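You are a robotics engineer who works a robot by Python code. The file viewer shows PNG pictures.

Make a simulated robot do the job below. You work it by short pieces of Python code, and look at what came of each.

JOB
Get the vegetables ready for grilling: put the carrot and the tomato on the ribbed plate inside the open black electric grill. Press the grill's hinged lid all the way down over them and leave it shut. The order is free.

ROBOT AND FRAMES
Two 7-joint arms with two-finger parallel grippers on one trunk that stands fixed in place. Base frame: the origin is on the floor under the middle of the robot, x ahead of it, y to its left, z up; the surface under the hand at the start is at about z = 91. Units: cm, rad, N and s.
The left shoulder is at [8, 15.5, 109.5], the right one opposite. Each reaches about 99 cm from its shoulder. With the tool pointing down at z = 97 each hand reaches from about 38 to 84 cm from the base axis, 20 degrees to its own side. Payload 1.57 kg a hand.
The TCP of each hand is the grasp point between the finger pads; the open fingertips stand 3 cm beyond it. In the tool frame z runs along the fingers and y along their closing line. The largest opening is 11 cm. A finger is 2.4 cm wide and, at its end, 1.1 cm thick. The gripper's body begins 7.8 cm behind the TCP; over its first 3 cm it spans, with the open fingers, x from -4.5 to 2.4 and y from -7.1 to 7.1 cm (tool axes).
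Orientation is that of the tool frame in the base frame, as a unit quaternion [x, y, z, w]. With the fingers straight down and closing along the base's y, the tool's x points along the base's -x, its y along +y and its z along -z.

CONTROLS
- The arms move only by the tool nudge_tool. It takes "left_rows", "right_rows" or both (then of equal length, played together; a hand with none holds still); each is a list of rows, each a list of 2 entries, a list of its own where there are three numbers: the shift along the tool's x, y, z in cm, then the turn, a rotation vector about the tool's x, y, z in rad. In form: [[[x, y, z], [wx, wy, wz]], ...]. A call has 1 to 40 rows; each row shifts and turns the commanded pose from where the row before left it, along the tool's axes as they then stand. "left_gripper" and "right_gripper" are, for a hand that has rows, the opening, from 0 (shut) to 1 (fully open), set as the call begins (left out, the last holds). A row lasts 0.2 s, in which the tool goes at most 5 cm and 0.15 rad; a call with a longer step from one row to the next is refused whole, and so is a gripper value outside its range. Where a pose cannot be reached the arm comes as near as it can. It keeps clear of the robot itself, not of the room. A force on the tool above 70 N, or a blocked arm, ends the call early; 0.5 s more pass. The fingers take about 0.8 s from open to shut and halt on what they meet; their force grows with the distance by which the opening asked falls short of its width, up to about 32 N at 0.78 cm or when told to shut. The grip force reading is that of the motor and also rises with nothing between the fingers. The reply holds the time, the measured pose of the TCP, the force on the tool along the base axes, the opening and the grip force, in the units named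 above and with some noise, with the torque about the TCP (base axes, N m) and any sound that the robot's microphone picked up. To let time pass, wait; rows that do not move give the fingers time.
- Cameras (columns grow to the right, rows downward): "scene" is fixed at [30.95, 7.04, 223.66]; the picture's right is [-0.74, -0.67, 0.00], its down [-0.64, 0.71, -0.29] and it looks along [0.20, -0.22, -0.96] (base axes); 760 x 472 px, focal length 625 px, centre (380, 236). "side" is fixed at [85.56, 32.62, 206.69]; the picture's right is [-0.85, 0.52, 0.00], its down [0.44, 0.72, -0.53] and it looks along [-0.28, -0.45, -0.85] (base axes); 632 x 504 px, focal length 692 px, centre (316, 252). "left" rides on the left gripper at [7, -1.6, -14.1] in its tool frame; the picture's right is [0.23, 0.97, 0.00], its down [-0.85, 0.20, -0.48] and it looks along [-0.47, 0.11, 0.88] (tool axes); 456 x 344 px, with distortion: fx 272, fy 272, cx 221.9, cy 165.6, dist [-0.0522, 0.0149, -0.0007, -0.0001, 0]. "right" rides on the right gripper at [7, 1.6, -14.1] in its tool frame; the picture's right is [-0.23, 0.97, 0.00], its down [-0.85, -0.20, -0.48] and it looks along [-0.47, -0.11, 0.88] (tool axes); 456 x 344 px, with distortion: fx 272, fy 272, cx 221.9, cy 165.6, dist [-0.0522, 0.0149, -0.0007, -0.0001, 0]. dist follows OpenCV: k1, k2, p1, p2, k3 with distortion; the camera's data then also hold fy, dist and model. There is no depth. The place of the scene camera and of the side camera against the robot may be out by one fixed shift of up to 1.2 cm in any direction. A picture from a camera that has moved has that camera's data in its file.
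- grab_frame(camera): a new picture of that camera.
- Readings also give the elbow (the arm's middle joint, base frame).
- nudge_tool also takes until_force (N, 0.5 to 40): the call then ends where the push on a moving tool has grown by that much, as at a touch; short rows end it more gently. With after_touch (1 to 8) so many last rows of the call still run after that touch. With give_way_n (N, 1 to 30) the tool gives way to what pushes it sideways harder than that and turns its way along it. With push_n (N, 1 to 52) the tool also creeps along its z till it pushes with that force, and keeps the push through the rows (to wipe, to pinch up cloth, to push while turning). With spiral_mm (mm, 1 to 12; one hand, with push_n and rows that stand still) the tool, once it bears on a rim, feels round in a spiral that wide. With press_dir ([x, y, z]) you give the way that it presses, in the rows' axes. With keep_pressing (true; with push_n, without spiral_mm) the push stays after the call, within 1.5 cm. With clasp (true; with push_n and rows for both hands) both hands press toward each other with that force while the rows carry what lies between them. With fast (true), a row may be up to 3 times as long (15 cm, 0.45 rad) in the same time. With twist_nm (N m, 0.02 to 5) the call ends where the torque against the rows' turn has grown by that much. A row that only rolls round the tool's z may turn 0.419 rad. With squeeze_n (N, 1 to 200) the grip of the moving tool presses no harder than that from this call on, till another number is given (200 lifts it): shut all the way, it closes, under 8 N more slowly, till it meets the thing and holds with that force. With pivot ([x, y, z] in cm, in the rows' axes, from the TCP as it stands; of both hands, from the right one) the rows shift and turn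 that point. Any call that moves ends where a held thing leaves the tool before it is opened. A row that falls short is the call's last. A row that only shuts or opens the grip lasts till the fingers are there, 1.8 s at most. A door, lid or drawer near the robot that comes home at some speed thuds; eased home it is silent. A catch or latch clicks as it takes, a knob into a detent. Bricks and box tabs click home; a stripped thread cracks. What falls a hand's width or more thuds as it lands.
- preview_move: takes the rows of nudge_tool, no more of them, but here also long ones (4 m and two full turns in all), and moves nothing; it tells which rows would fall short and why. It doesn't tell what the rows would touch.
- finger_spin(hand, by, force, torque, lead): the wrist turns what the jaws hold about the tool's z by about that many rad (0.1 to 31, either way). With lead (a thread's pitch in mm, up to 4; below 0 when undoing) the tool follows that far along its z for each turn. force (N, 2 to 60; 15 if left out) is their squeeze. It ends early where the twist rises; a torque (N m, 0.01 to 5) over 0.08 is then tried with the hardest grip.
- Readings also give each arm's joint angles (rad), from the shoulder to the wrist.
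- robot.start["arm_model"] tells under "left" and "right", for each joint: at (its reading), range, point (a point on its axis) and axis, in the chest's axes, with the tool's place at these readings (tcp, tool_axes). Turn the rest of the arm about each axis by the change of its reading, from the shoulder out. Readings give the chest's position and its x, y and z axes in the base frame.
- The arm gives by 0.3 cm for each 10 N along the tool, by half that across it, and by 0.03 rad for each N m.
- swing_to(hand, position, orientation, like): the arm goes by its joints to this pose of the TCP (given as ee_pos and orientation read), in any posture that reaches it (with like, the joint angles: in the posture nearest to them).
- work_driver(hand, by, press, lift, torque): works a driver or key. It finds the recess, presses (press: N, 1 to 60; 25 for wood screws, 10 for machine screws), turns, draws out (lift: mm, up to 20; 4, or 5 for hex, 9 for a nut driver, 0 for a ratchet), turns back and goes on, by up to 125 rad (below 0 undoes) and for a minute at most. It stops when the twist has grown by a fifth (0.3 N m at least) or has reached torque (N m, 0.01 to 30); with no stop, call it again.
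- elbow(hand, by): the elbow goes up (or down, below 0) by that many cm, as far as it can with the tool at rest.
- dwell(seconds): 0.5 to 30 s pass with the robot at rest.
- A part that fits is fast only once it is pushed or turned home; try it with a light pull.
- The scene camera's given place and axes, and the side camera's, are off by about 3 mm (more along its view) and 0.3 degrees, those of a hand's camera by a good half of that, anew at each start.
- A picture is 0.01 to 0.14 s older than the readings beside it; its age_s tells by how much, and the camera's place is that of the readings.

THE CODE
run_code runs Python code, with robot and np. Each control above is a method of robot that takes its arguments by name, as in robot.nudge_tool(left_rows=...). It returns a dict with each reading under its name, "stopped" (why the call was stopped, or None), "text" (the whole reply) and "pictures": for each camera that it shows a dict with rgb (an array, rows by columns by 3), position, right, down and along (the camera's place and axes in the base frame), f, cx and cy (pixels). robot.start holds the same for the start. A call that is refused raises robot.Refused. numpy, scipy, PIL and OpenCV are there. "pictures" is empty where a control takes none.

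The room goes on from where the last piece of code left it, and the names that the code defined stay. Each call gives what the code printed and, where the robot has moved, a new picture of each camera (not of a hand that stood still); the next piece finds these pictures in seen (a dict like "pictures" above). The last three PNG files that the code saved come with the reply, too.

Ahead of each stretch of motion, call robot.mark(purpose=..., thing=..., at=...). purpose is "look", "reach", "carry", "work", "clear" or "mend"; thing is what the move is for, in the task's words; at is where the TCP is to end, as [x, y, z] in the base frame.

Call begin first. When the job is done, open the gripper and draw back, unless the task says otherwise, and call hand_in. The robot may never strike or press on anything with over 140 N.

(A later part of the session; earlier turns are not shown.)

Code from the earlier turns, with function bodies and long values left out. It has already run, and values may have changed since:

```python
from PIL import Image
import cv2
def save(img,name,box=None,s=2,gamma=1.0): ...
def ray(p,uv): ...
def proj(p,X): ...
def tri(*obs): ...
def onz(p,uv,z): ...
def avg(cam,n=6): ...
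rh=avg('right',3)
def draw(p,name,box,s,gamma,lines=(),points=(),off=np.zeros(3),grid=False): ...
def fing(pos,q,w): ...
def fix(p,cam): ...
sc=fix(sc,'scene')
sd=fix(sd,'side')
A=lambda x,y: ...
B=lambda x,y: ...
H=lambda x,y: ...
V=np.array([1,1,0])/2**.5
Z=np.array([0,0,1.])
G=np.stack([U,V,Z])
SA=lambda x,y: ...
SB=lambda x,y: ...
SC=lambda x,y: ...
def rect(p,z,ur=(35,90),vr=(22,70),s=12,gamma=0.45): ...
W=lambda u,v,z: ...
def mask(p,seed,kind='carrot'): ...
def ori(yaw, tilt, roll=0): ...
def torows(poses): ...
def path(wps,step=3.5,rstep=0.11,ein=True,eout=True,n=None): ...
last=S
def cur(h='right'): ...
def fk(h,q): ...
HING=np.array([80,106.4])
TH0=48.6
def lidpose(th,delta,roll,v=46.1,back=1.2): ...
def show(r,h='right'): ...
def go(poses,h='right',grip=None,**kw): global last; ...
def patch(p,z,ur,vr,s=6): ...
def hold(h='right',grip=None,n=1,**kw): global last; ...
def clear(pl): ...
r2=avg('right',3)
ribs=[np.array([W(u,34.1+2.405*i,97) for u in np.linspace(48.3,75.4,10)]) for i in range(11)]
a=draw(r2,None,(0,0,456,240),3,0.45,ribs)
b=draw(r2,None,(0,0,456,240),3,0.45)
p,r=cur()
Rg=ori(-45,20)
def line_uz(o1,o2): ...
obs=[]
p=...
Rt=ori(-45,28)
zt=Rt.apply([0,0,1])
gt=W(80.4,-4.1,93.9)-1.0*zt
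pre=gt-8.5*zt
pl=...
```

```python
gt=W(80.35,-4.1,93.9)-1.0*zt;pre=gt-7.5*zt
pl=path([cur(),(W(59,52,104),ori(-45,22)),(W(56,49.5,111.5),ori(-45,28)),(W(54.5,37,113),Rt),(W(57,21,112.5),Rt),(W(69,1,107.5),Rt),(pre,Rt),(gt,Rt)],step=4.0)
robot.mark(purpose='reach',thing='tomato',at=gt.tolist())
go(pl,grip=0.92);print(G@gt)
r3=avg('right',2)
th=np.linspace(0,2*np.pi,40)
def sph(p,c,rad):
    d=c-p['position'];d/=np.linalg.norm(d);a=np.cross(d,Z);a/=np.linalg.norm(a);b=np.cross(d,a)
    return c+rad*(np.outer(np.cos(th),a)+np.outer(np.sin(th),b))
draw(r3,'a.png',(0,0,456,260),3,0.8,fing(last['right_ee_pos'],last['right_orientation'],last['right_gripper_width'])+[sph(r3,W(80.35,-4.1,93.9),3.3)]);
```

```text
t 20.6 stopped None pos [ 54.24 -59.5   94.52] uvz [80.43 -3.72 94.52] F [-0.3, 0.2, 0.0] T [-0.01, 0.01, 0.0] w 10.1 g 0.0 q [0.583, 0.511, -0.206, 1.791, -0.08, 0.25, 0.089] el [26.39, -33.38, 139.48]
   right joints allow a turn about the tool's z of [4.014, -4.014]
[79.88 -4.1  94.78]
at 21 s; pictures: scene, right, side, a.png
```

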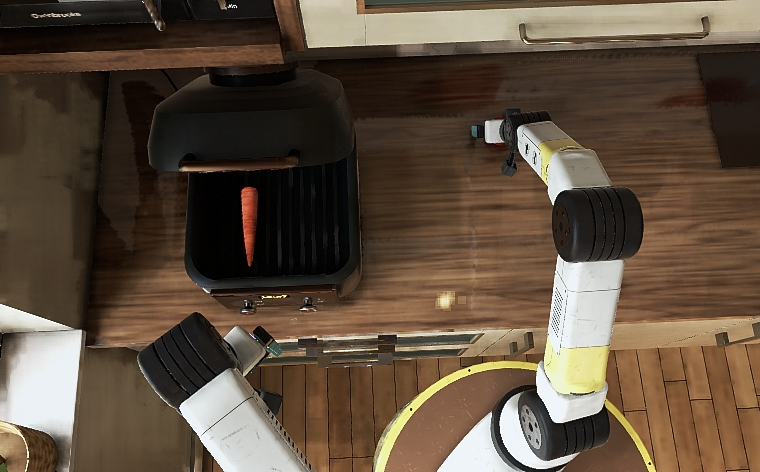

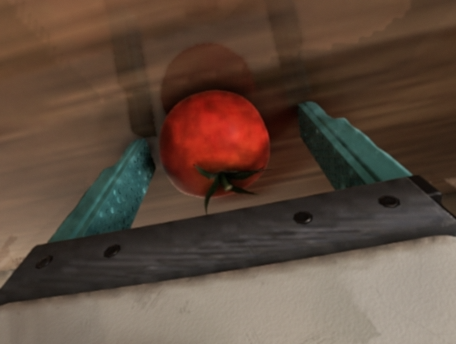

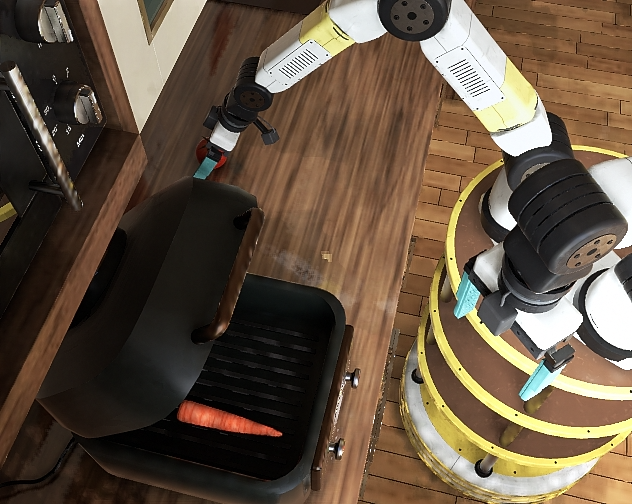

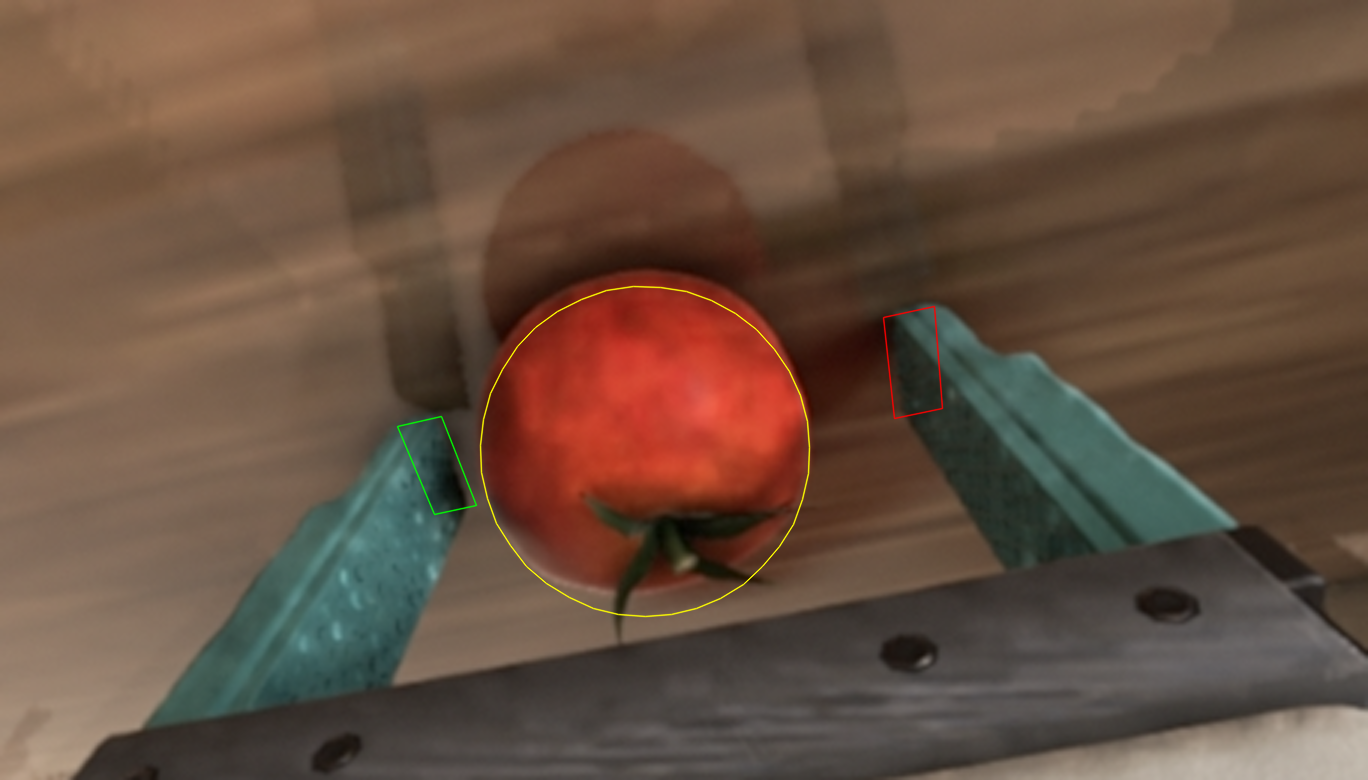

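```python
gt=W(79.85,-4.1,94.55)
robot.mark(purpose='reach',thing='tomato',at=gt.tolist())
p,r=cur()
go([(p,r),(gt,r),(gt,r),(gt,r),(gt,r)],grip=0,squeeze_n=9)
```

```text
t 21.8 stopped None pos [ 53.44 -59.33  94.59] uvz [79.74 -4.16 94.59] F [-0.8, -0.5, 0.1] T [-0.01, 0.0, 0.01] w 8.6 g 0.4 q [0.59, 0.499, -0.204, 1.813, -0.082, 0.236, 0.084] el [25.82, -33.2, 139.88]
   left_mean force [0.09, -0.15, -0.17]
   right_mean force [0.28, -0.34, -0.19]
   right joints allow a turn about the tool's z of [4.014, -4.014]
at 22 s; pictures: scene, right, side
```

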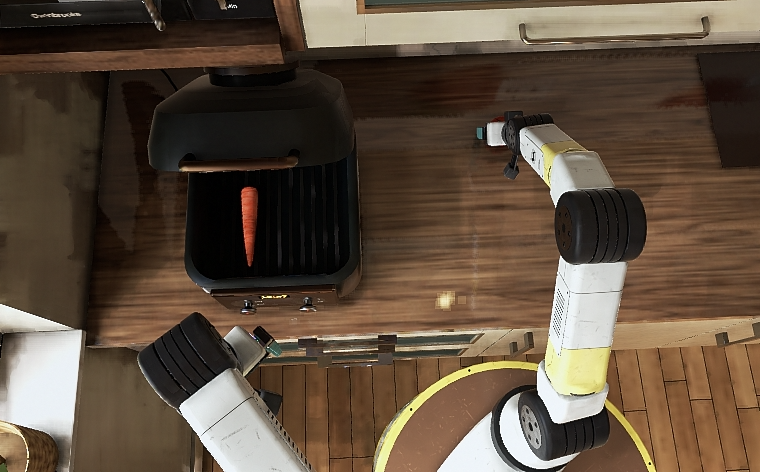

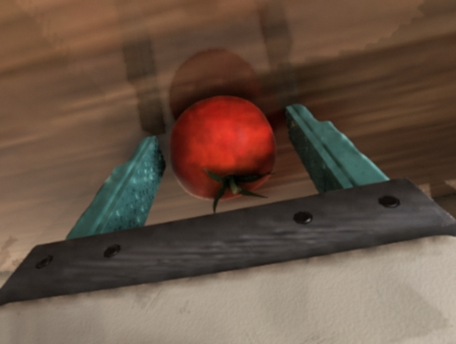

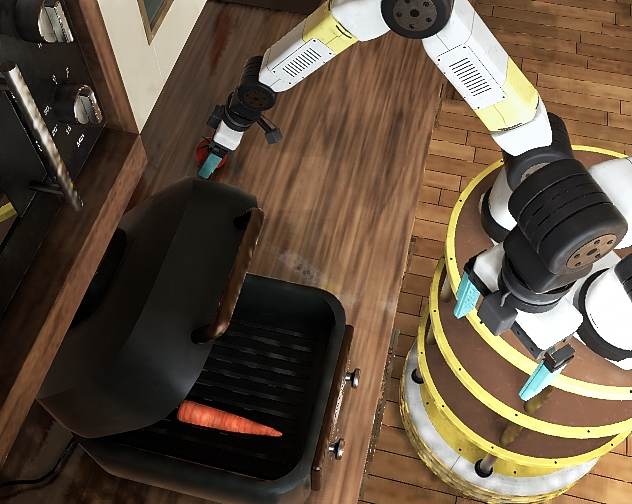

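```python
hold(grip=0,squeeze_n=9);
```

```text
t 23.8 stopped None pos [ 53.43 -59.33  94.64] uvz [79.73 -4.17 94.64] F [-0.7, -0.4, 0.9] T [0.0, 0.01, -0.03] w 6.17 g 5.7 q [0.585, 0.499, -0.211, 1.81, -0.084, 0.243, 0.086] el [26.0, -33.25, 139.64]
   left_mean force [0.01, -0.01, 0.08]
   right_mean force [-1.04, -0.41, 0.65]
   right joints allow a turn about the tool's z of [4.014, -4.014]
at 24 s; pictures: scene, right, side
```

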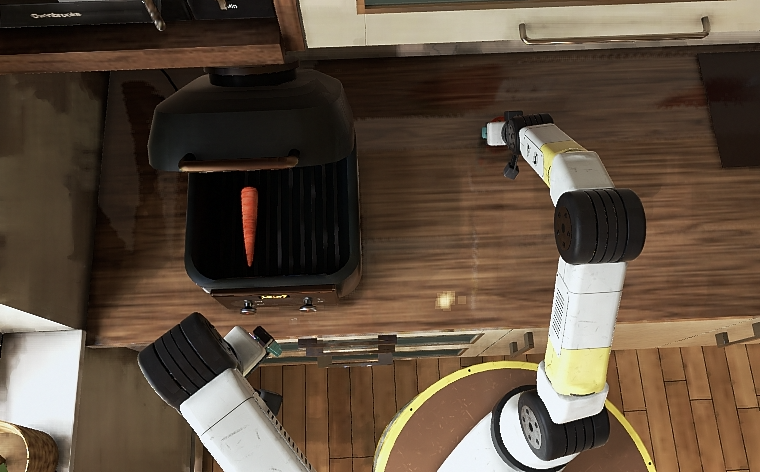

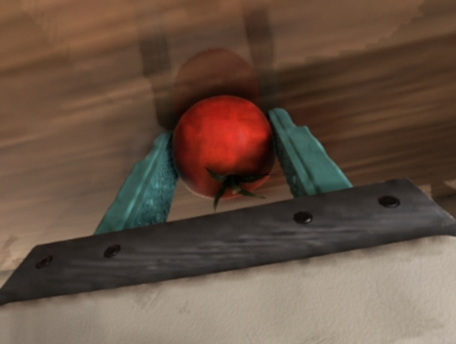

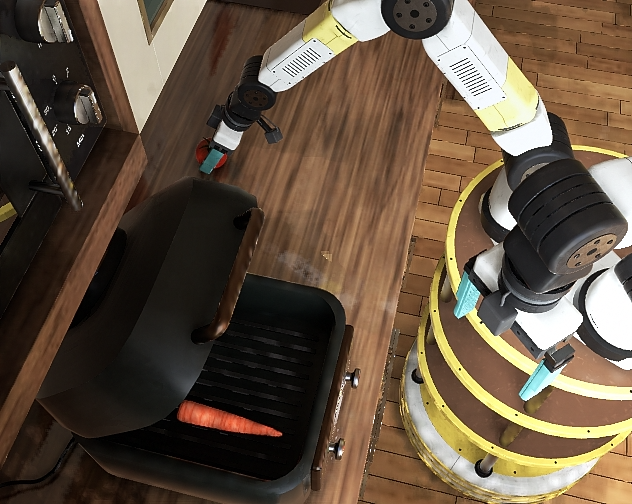

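```python
pt=W(60.5,42.5,100.9)
pl=path([cur(),(W(77.5,-3.6,101),Rt),(W(69,2,108.5),Rt),(W(57.5,19,113.3),Rt),(W(55,32,113.8),Rt),(W(56.6,41,110.8),Rt),(W(60.5,42.5,102.6),Rt)],step=3.8)
C=clear(pl);print(C)
t=robot.preview_move(right_rows=torows(pl))['text'];print(len(pl),t)
if 'every row' in t and C[C[:,1]>21,3:5].min()>2.5:
    robot.mark(purpose='carry',thing='tomato',at=pt.tolist())
    go(pl,squeeze_n=10)
    r4=avg('right',2)
    ribs=[np.array([W(u,34.1+2.405*i,97.25) for u in np.linspace(48.3,75.4,10)]) for i in range(11)]
    draw(r4,'a.png',(0,0,456,240),3,0.45,ribs)
```

```text
[[ 79.73  -4.17  94.64  18.49  15.28  66.96 103.85]
 [ 79.45  -4.15  95.92  17.25  14.07  66.67 105.12]
 [ 78.68  -3.96  98.42  14.74  11.62  65.89 107.6 ]
 [ 77.04  -3.43 101.73  11.09   8.04  64.24 110.9 ]
 [ 74.69  -2.2  104.37   7.58   4.51  61.89 113.54]
 [ 72.11  -0.5  106.49   4.4    1.22  59.31 115.65]
 [ 69.5    1.55 108.21   1.71  -1.68  56.7  117.37]
 [ 66.99   3.98 109.56  -0.19  -3.47  54.19 118.73]
 [ 64.62   6.66 110.68  -1.06  -2.81  51.82 119.84]
 [ 62.42   9.54 111.62  -0.79  -0.89  49.62 120.78]
 [ 60.41  12.62 112.38   0.23   1.1   47.61 121.55]
 [ 58.69  15.89 112.97   1.48   2.87  45.89 122.13]
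 [ 57.38  19.38 113.33   2.58   4.2   44.58 122.49]
 [ 56.37  22.98 113.54   3.49   5.24  43.57 122.7 ]
 [ 55.55  26.64 113.7    4.25   6.07  42.75 122.86]
 [ 55.06  30.35 113.79   4.71   6.57  42.26 122.95]
 [ 55.1   34.08 113.62   4.71   6.51  42.3  122.79]
 [ 55.58  37.69 112.73   4.48   5.95  42.78 121.9 ]
 [ 56.49  40.84 111.01   4.31   5.07  43.69 120.18]
 [ 58.04  42.01 107.83   4.96   4.36  45.24 117.  ]
 [ 59.31  42.39 105.14   6.28   4.72  46.51 114.31]
 [ 60.1   42.49 103.45   7.36   5.35  47.3  112.61]
 [ 60.5   42.5  102.6    7.97   5.76  47.7  111.76]]
23 every row is in reach
t 29.0 stopped None pos [ 72.55 -12.62 102.71] uvz [ 60.22  42.38 102.71] F [0.0, 0.1, -1.5] T [0.03, -0.02, -0.01] w 5.99 g 8.4 q [-0.239, 0.641, -0.016, 1.52, -0.756, 0.871, 1.457] el [33.61, -14.23, 139.35]
   right joints allow a turn about the tool's z of [2.793, -4.712]
at 29 s; pictures: scene, right, side, a.png
```

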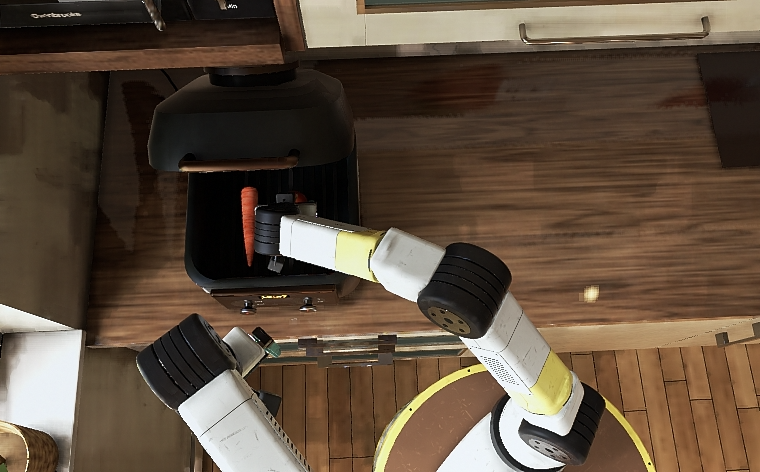

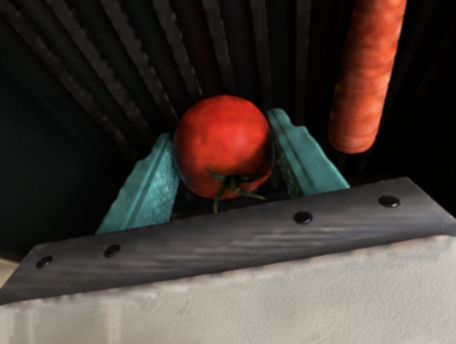

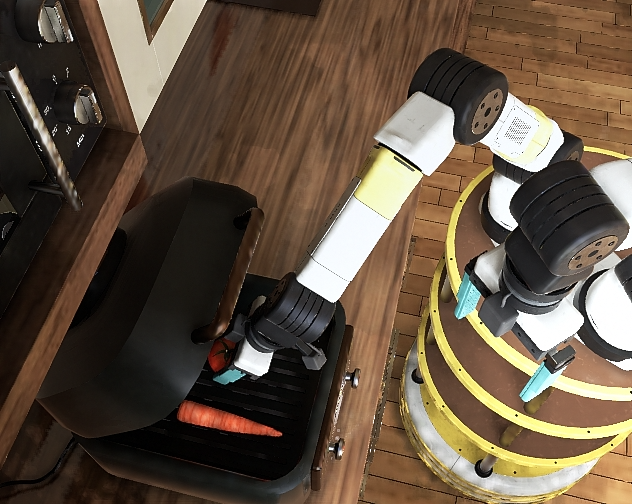

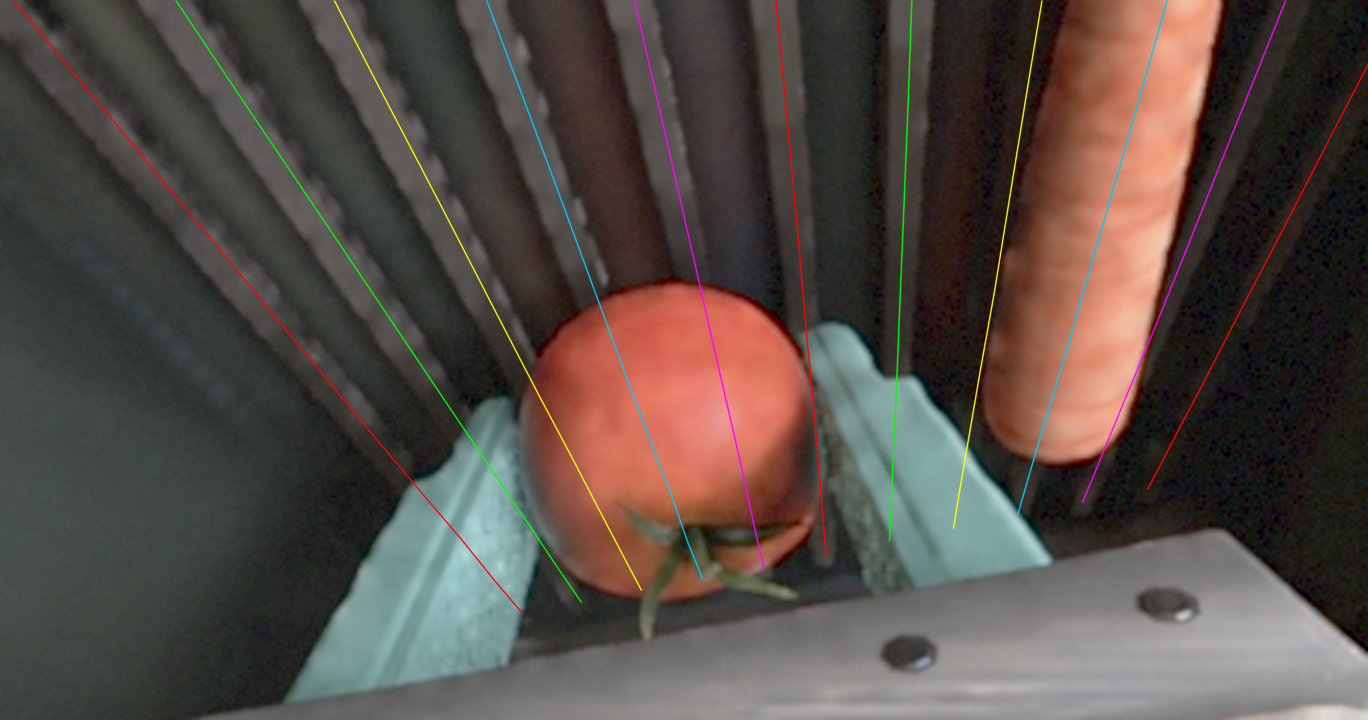

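```python
robot.mark(purpose='carry',thing='tomato',at=pt.tolist())
p,r=cur()
pl=[(p,r)]+[(W(u,42.45,z),r) for u,z in ((60.4,102.2),(60.55,101.75),(60.6,101.4),(60.6,101.15),(60.6,100.95),(60.6,100.75),(60.6,100.55),(60.6,100.35),(60.6,100.15))]
go(pl,until_force=2.5)
if last['stopped'] and last['right_ee_pos'][2]<101.4:
    robot.mark(purpose='clear',thing='tomato',at=W(56,41,111).tolist())
    hold(grip=0.78)
```

```text
t 31.0 stopped stopped in row 7 (right hand): the force on the tool changed by as much as was asked; the commanded pose now lies on the row's line, as far along as the tool got pos [ 72.98 -12.83 101.08] uvz [ 60.68  42.53 101.08] F [-0.1, -0.7, -0.9] T [-0.03, 0.01, 0.02] w 5.99 g 8.0 q [-0.239, 0.665, -0.028, 1.527, -0.766, 0.838, 1.473] el [34.67, -14.0, 138.31]
   right joints allow a turn about the tool's z of [2.793, -4.712]
   stopped in row 7 (right hand) the force on the tool changed by as much as was asked; the commanded pose now lies on the row's line, as far along as the tool got
t 31.7 stopped None pos [ 73.   -12.85 101.11] uvz [ 60.71  42.53 101.11] F [0.2, -0.4, 0.0] T [0.02, -0.03, 0.02] w 8.59 g 0.0 q [-0.237, 0.667, -0.026, 1.525, -0.764, 0.841, 1.47] el [34.67, -14.0, 138.31]
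   left_mean force [-0.24, -0.27, -0.46]
   right_mean force [-0.15, 0.09, -0.29]
   right joints allow a turn about the tool's z of [2.793, -4.712]
at 32 s; pictures: scene, right, side
```

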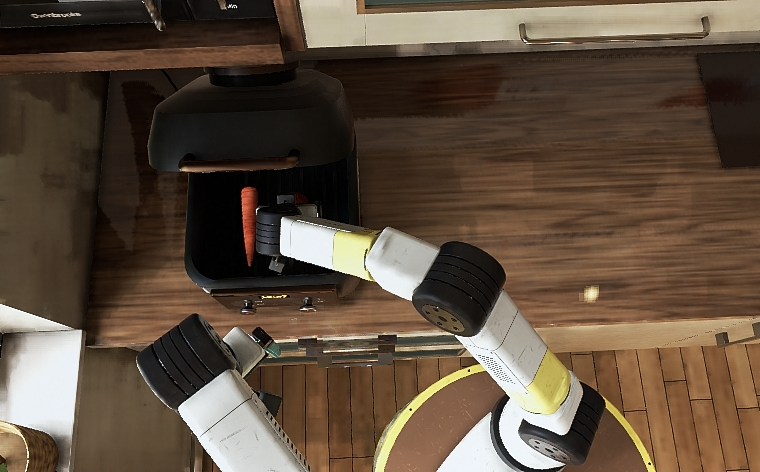

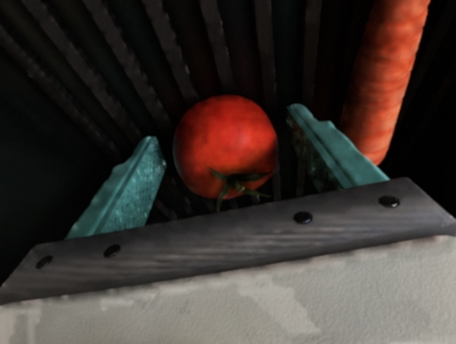

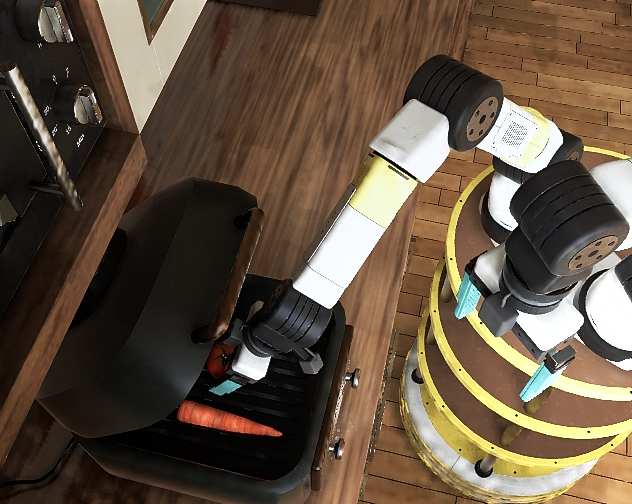

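```python
HB=np.array([55.0,138.0])
def lidpose2(th,pitch,v=46.1,back=1.2):
    a=np.radians(TH0-th);d=HB-HING
    b=HING+np.array([d[0]*np.cos(a)-d[1]*np.sin(a),d[0]*np.sin(a)+d[1]*np.cos(a)])
    r=ori(-45,90-pitch,-90)
    return W(b[0],v,b[1])-back*r.apply([0,0,1]),r
park=W(55,10,116)
pr=path([cur(),(W(58.9,42.5,105.5),Rt),(W(55.6,40.5,111.5),Rt),(W(54,29,114),Rt),(park,ori(-45,20))],step=4.0)
preL=lidpose2(TH0,42,back=7)
zl=preL[1].apply([0,0,1])
pL=path([cur('left'),(W(41,46.1,143.0),ori(-45,36,-76)),preL],step=3.5,rstep=0.12)
dl=8
pL=[pL[0]]*dl+pL
n=max(len(pL),len(pr));pr2=pr+[pr[-1]]*(n-len(pr))
def seg(p,r):return np.array([p+r.apply([0,0,-s]) for s in np.linspace(-3,24.3,8)]+[p+r.apply([8,0,-15])])
for a,b in zip(pL,pr2): print(G@a[0],G@(a[0]+a[1].apply([0,0,-24.3])),G@b[0],np.linalg.norm(seg(*a)[:,None]-seg(*b)[None],axis=2).min().round(1))
print(robot.preview_move(left_rows=torows(pL),right_rows=torows(pr2))['text'])
arc=[lidpose2(t,15+27*t/TH0) for t in np.linspace(TH0,-1,8)]
print(robot.preview_move(left_rows=torows(pL[dl:]+arc+[lidpose2(0,15,back=10)]))['text'])
```

```text
[ 23.84  45.92 134.  ] [ 23.91  45.92 158.3 ] [ 60.71  42.53 101.11] 27.0
[ 23.84  45.92 134.  ] [ 23.91  45.92 158.3 ] [ 60.25  42.53 102.33] 26.2
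[ 23.84  45.92 134.  ] [ 23.91  45.92 158.3 ] [ 59.25  42.51 104.73] 24.7
[ 23.84  45.92 134.  ] [ 23.91  45.92 158.3 ] [ 57.6   42.13 108.03] 22.7
[ 23.84  45.92 134.  ] [ 23.91  45.92 158.3 ] [ 55.86  40.88 111.06] 21.3
[ 23.84  45.92 134.  ] [ 23.91  45.92 158.3 ] [ 54.82  37.77 112.62] 20.8
[ 23.84  45.92 134.  ] [ 23.91  45.92 158.3 ] [ 54.3   34.15 113.29] 21.8
[ 23.84  45.92 134.  ] [ 23.91  45.92 158.3 ] [ 54.03  30.47 113.8 ] 23.6
[ 23.84  45.92 134.  ] [ 23.91  45.92 158.3 ] [ 54.    26.79 114.32] 26.0
[ 24.43  45.93 134.69] [ 23.74  45.93 158.98] [ 54.03  23.1  114.82] 28.5
[ 25.66  45.96 136.01] [ 23.46  45.94 160.21] [ 54.13  19.41 115.27] 31.2
[ 27.56  45.99 137.76] [ 23.25  45.94 161.67] [ 54.35  15.72 115.63] 34.0
[ 29.63  46.02 139.31] [ 23.27  45.93 162.77] [ 54.63  12.76 115.86] 36.4
[ 31.86  46.05 140.65] [ 23.55  45.91 163.49] [ 54.86  10.92 115.96] 37.6
[ 34.23  46.07 141.73] [ 24.09  45.91 163.81] [ 55.  10. 116.] 37.8
[ 36.75  46.09 142.5 ] [ 24.9   45.95 163.72] [ 55.  10. 116.] 37.1
[ 39.37  46.1  142.93] [ 25.96  46.02 163.19] [ 55.  10. 116.] 36.6
[ 42.1  46.1 143. ] [ 27.27  46.15 162.25] [ 55.  10. 116.] 35.4
[ 45.02  46.1  142.96] [ 28.85  46.2  161.1 ] [ 55.  10. 116.] 34.2
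[ 47.46  46.1  142.87] [ 30.29  46.17 160.06] [ 55.  10. 116.] 33.2
[ 49.02  46.1  142.76] [ 31.25  46.13 159.33] [ 55.  10. 116.] 32.6
[ 49.8   46.1  142.68] [ 31.74  46.1  158.94] [ 55.  10. 116.] 32.4
every row is in reach
every row is in reach
at 32 s; pictures: scene, side
```

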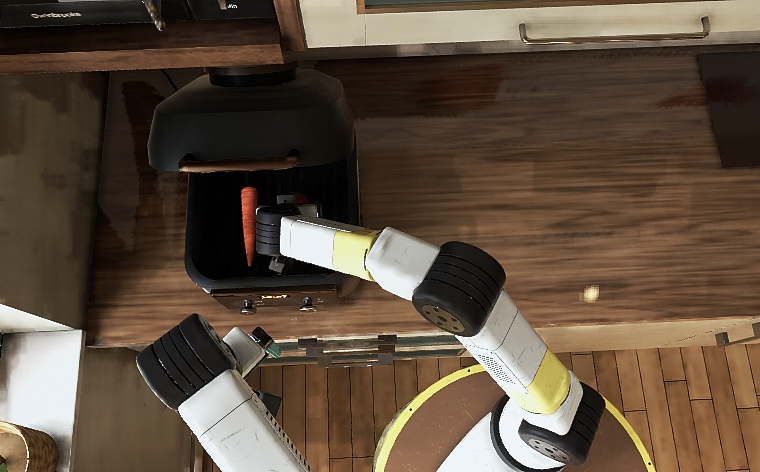

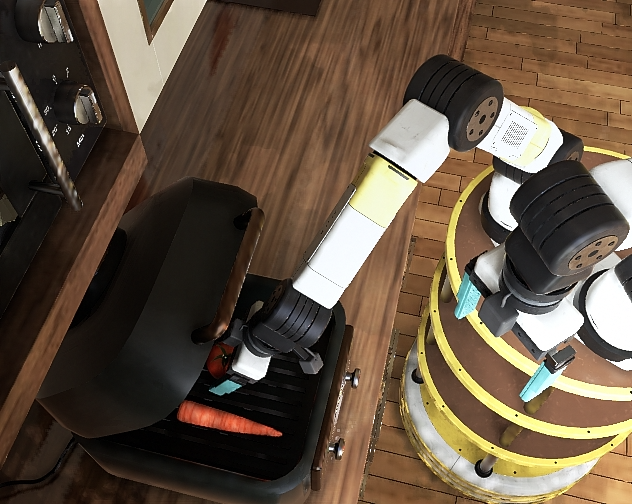

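```python
robot.mark(purpose='clear',thing='tomato',at=park.tolist())
go(pr)
if last['stopped'] is None:
    pL=path([cur('left'),(W(41,46.1,143.0),ori(-45,36,-76)),preL],step=3.5,rstep=0.12)
    robot.mark(purpose='reach',thing="grill's lid",at=lidpose2(TH0,42)[0].tolist())
    go(pL,'left',grip=0.45)
    l5=avg('left',3);sd5=fix(avg('side',2),'side');sc5=fix(avg('scene',2),'scene')
    FL=fing(last['left_ee_pos'],last['left_orientation'],last['left_gripper_width'])
    bar=[np.array([W(HB[0],v,HB[1]) for v in np.linspace(38,54.2,8)]),np.array([W(56.1,v,133.5) for v in np.linspace(36,56,8)])]
    draw(l5,'a.png',(0,0,456,344),3,0.55,FL+bar,[W(57.8,38.1,134.8),W(57.8,54.2,134.8)])
    draw(sd5,'b.png',(150,170,400,400),5,0.55,FL+bar)
    draw(sc5,'c.png',(130,110,330,260),6,0.55,FL+bar)
```

```text
t 34.9 stopped None pos [ 45.59 -31.82 115.75] uvz [ 54.74   9.74 115.75] F [0.2, 0.7, -0.4] T [0.01, 0.01, -0.01] w 8.59 g 0.1 q [-0.075, -0.15, -0.227, 2.084, -0.485, 0.93, 0.852] el [5.59, -22.83, 148.34]
   right joints allow a turn about the tool's z of [2.094, -4.014]
t 38.6 stopped None pos [ 67.73  -2.82 142.8 ] uvz [ 49.89  45.9  142.8 ] F [0.3, 0.2, 0.4] T [0.03, -0.04, 0.0] w 5.01 g 0.1 q [-0.265, 0.307, 0.014, 1.023, 0.281, 1.133, 0.981] el [23.18, 17.34, 145.55]
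   left joints allow a turn about the tool's z of [4.189, -2.094]
at 39 s; pictures: scene, right, left, side, a.png, b.png, c.png
```

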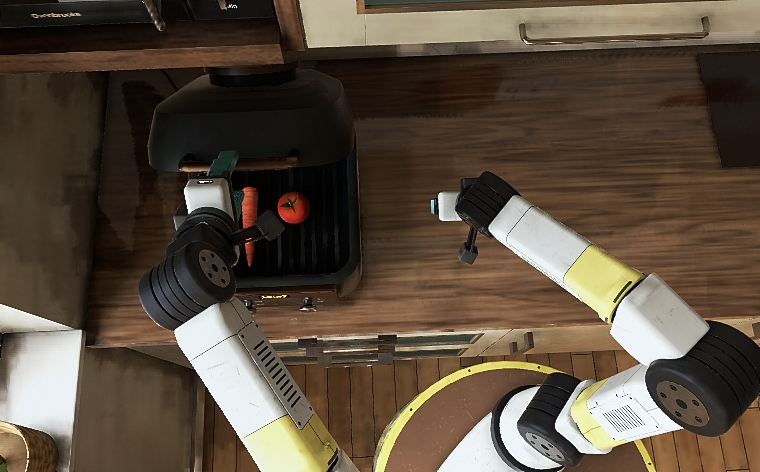

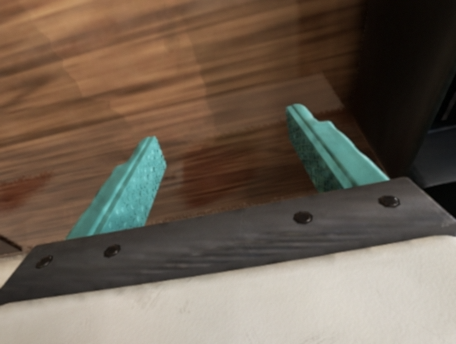

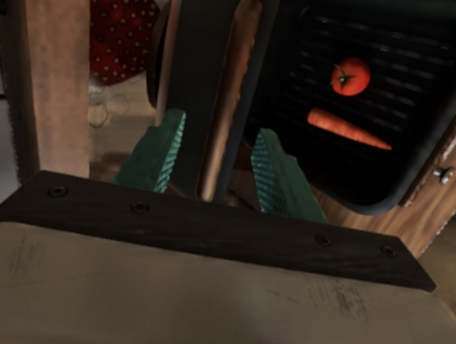

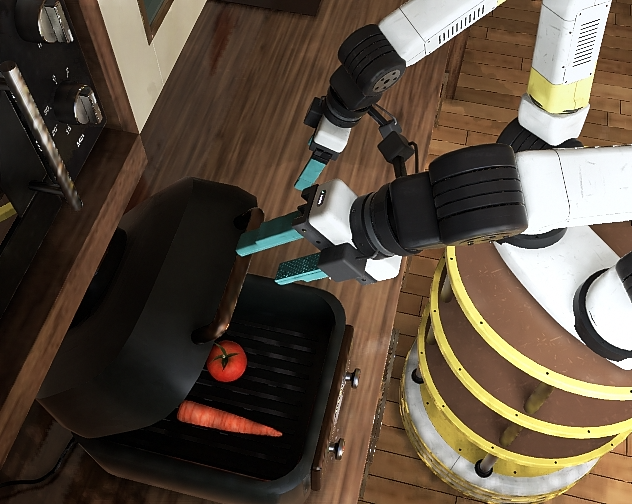

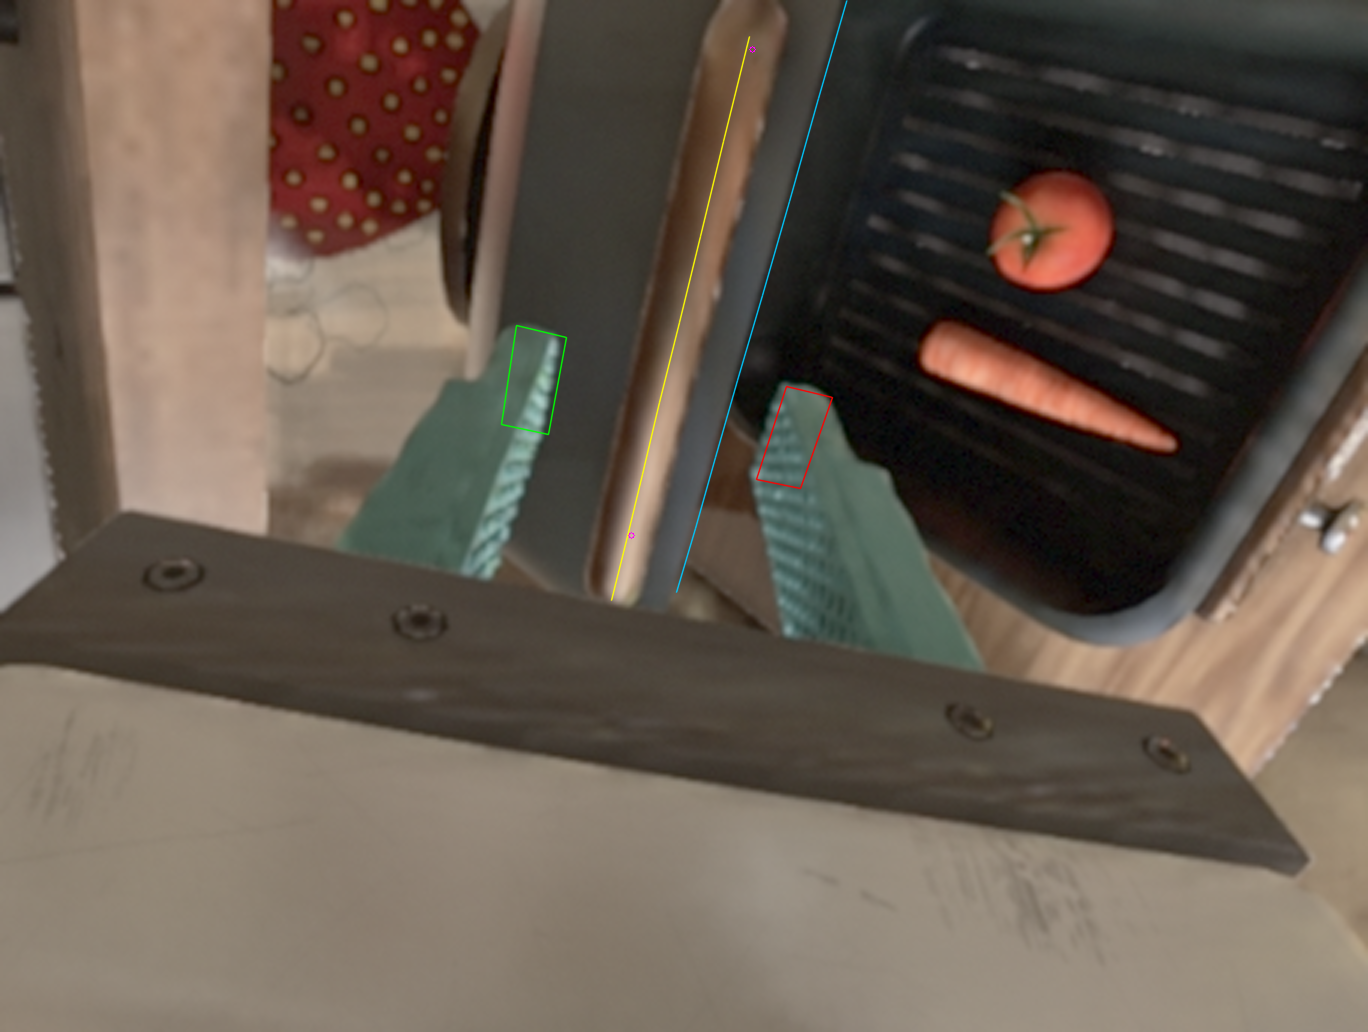

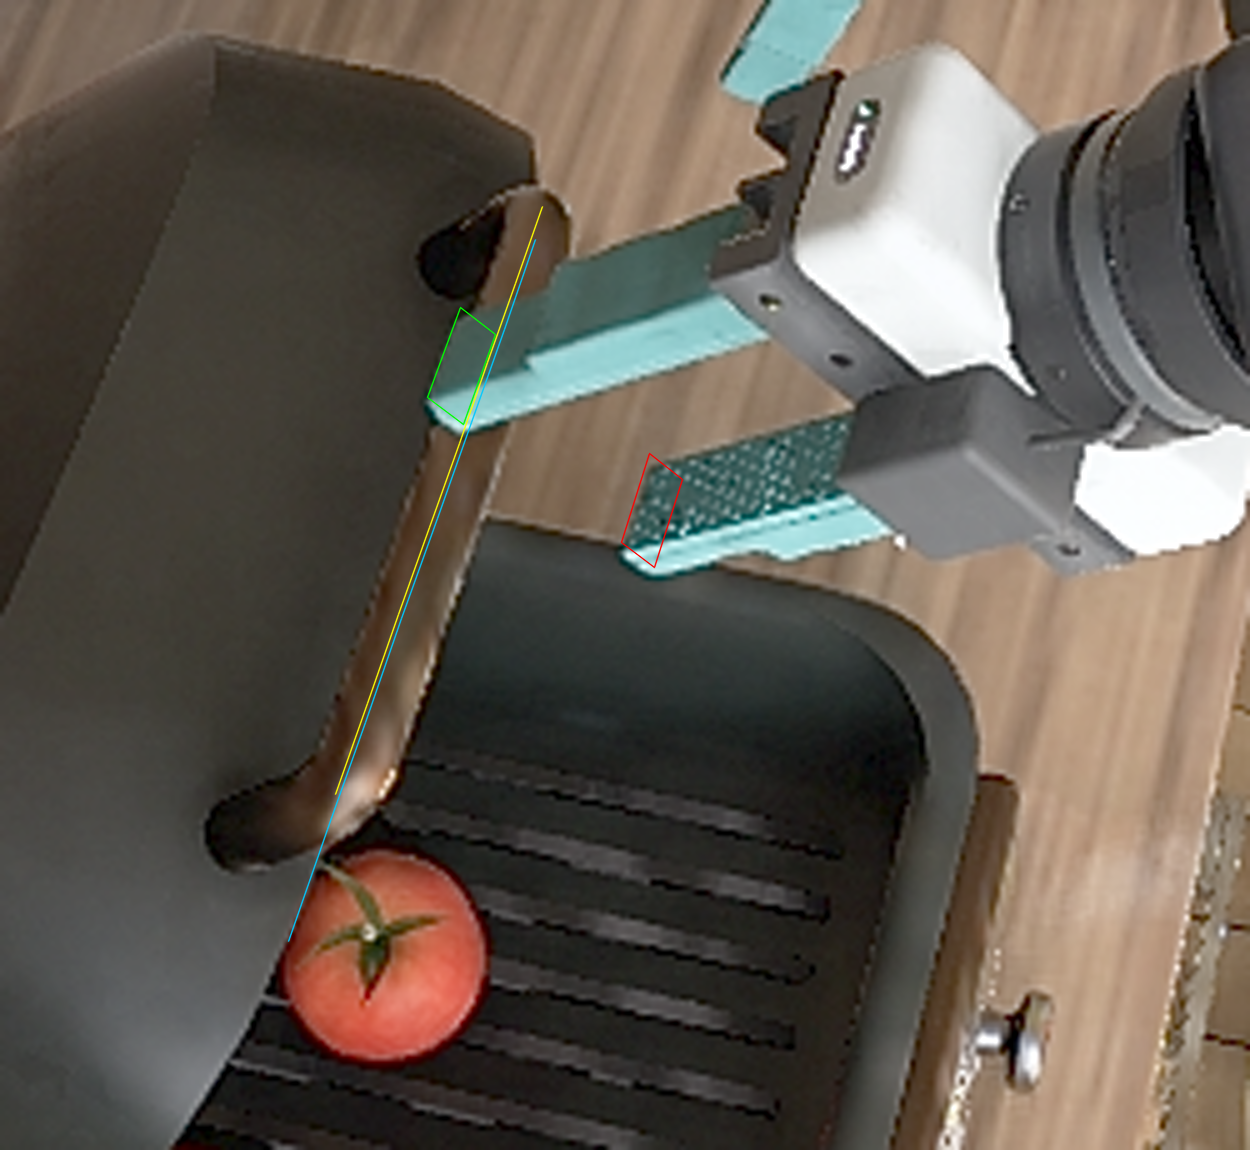

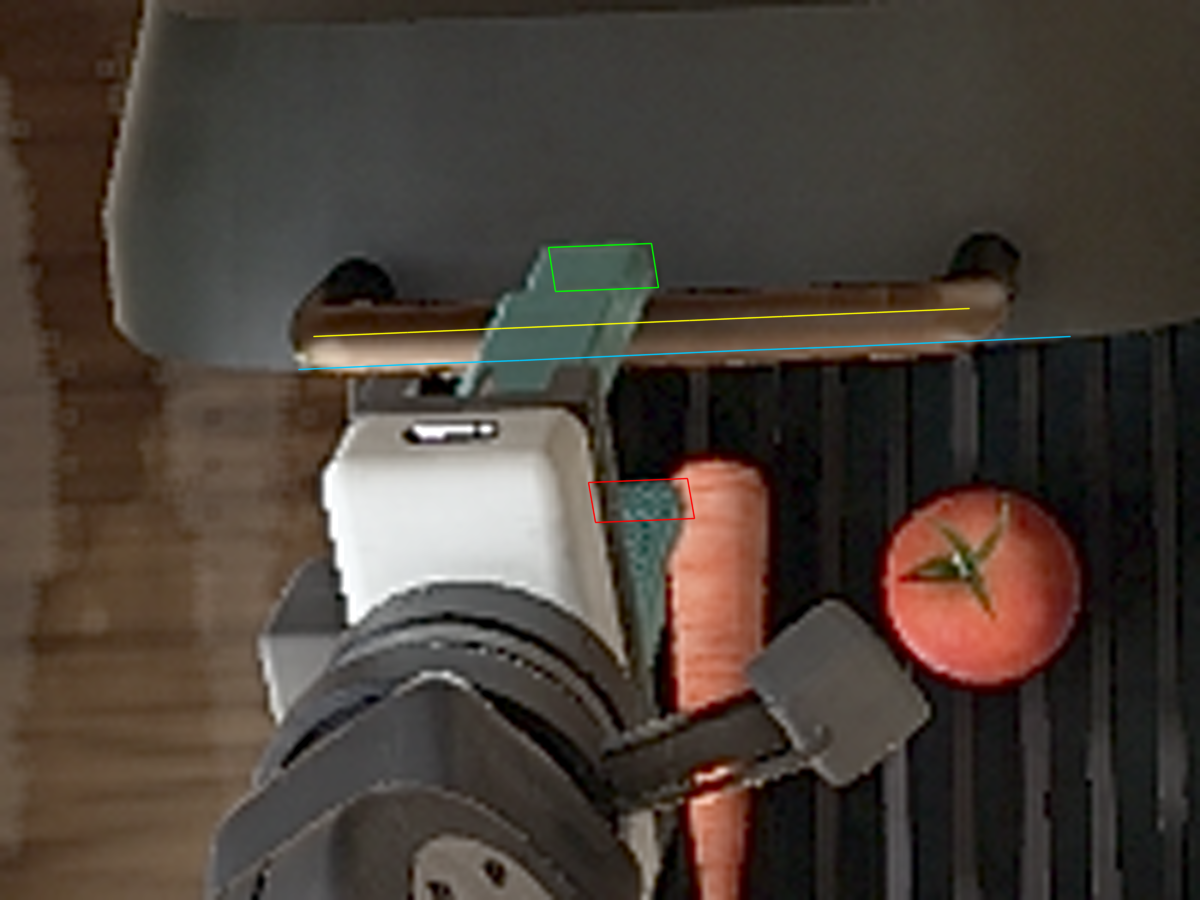

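```python
r5=avg('right',4)
def onv(p,uv,v):
    o,d=ray(p,uv);return G@(o+d*(v-o@V)/(d@V))
def rrect(u0,u1,v0,v1,rad):
    P=[]
    for (cu,cv,a0) in ((u1-rad,v1-rad,0),(u0+rad,v1-rad,90),(u0+rad,v0+rad,180),(u1-rad,v0+rad,270)):
        for a in np.radians(np.linspace(a0,a0+90,8)):P.append((cu+rad*np.cos(a),cv+rad*np.sin(a)))
    P.append(P[0]);P=np.array(P)
    return np.vstack([np.linspace(a,b,5) for a,b in zip(P[:-1],P[1:])])
rr=rrect(43.8,80,29.3,63,6)
rim=np.array([W(u,v,106.4) for u,v in rr])
def lidline(th):
    a=np.radians(th);return np.array([W(HING[0]-(HING[0]-u)*np.cos(a),v,HING[1]+(HING[0]-u)*np.sin(a)) for u,v in rr])
a=draw(r5,None,(336,0,456,220),5,0.4,[rim,lidline(TH0)]);b=draw(r5,None,(336,0,456,220),5,0.4)
Image.fromarray(np.hstack([a,b])).save('a.png')
draw(sd,'b.png',(20,160,380,504),3.5,0.45,[rim,lidline(TH0)])
draw(l5,'c.png',(200,0,456,240),4,0.45,[rim]);
```

```text
code3:12: RuntimeWarning: invalid value encountered in cast
  cv2.polylines(a,[np.round(T(L)).astype(np.int32)],False,[(255,0,0),(0,255,0),(255,255,0),(0,200,255),(255,0,255)][i%5],1,cv2.LINE_AA)
at 39 s; pictures: a.png, b.png, c.png
```

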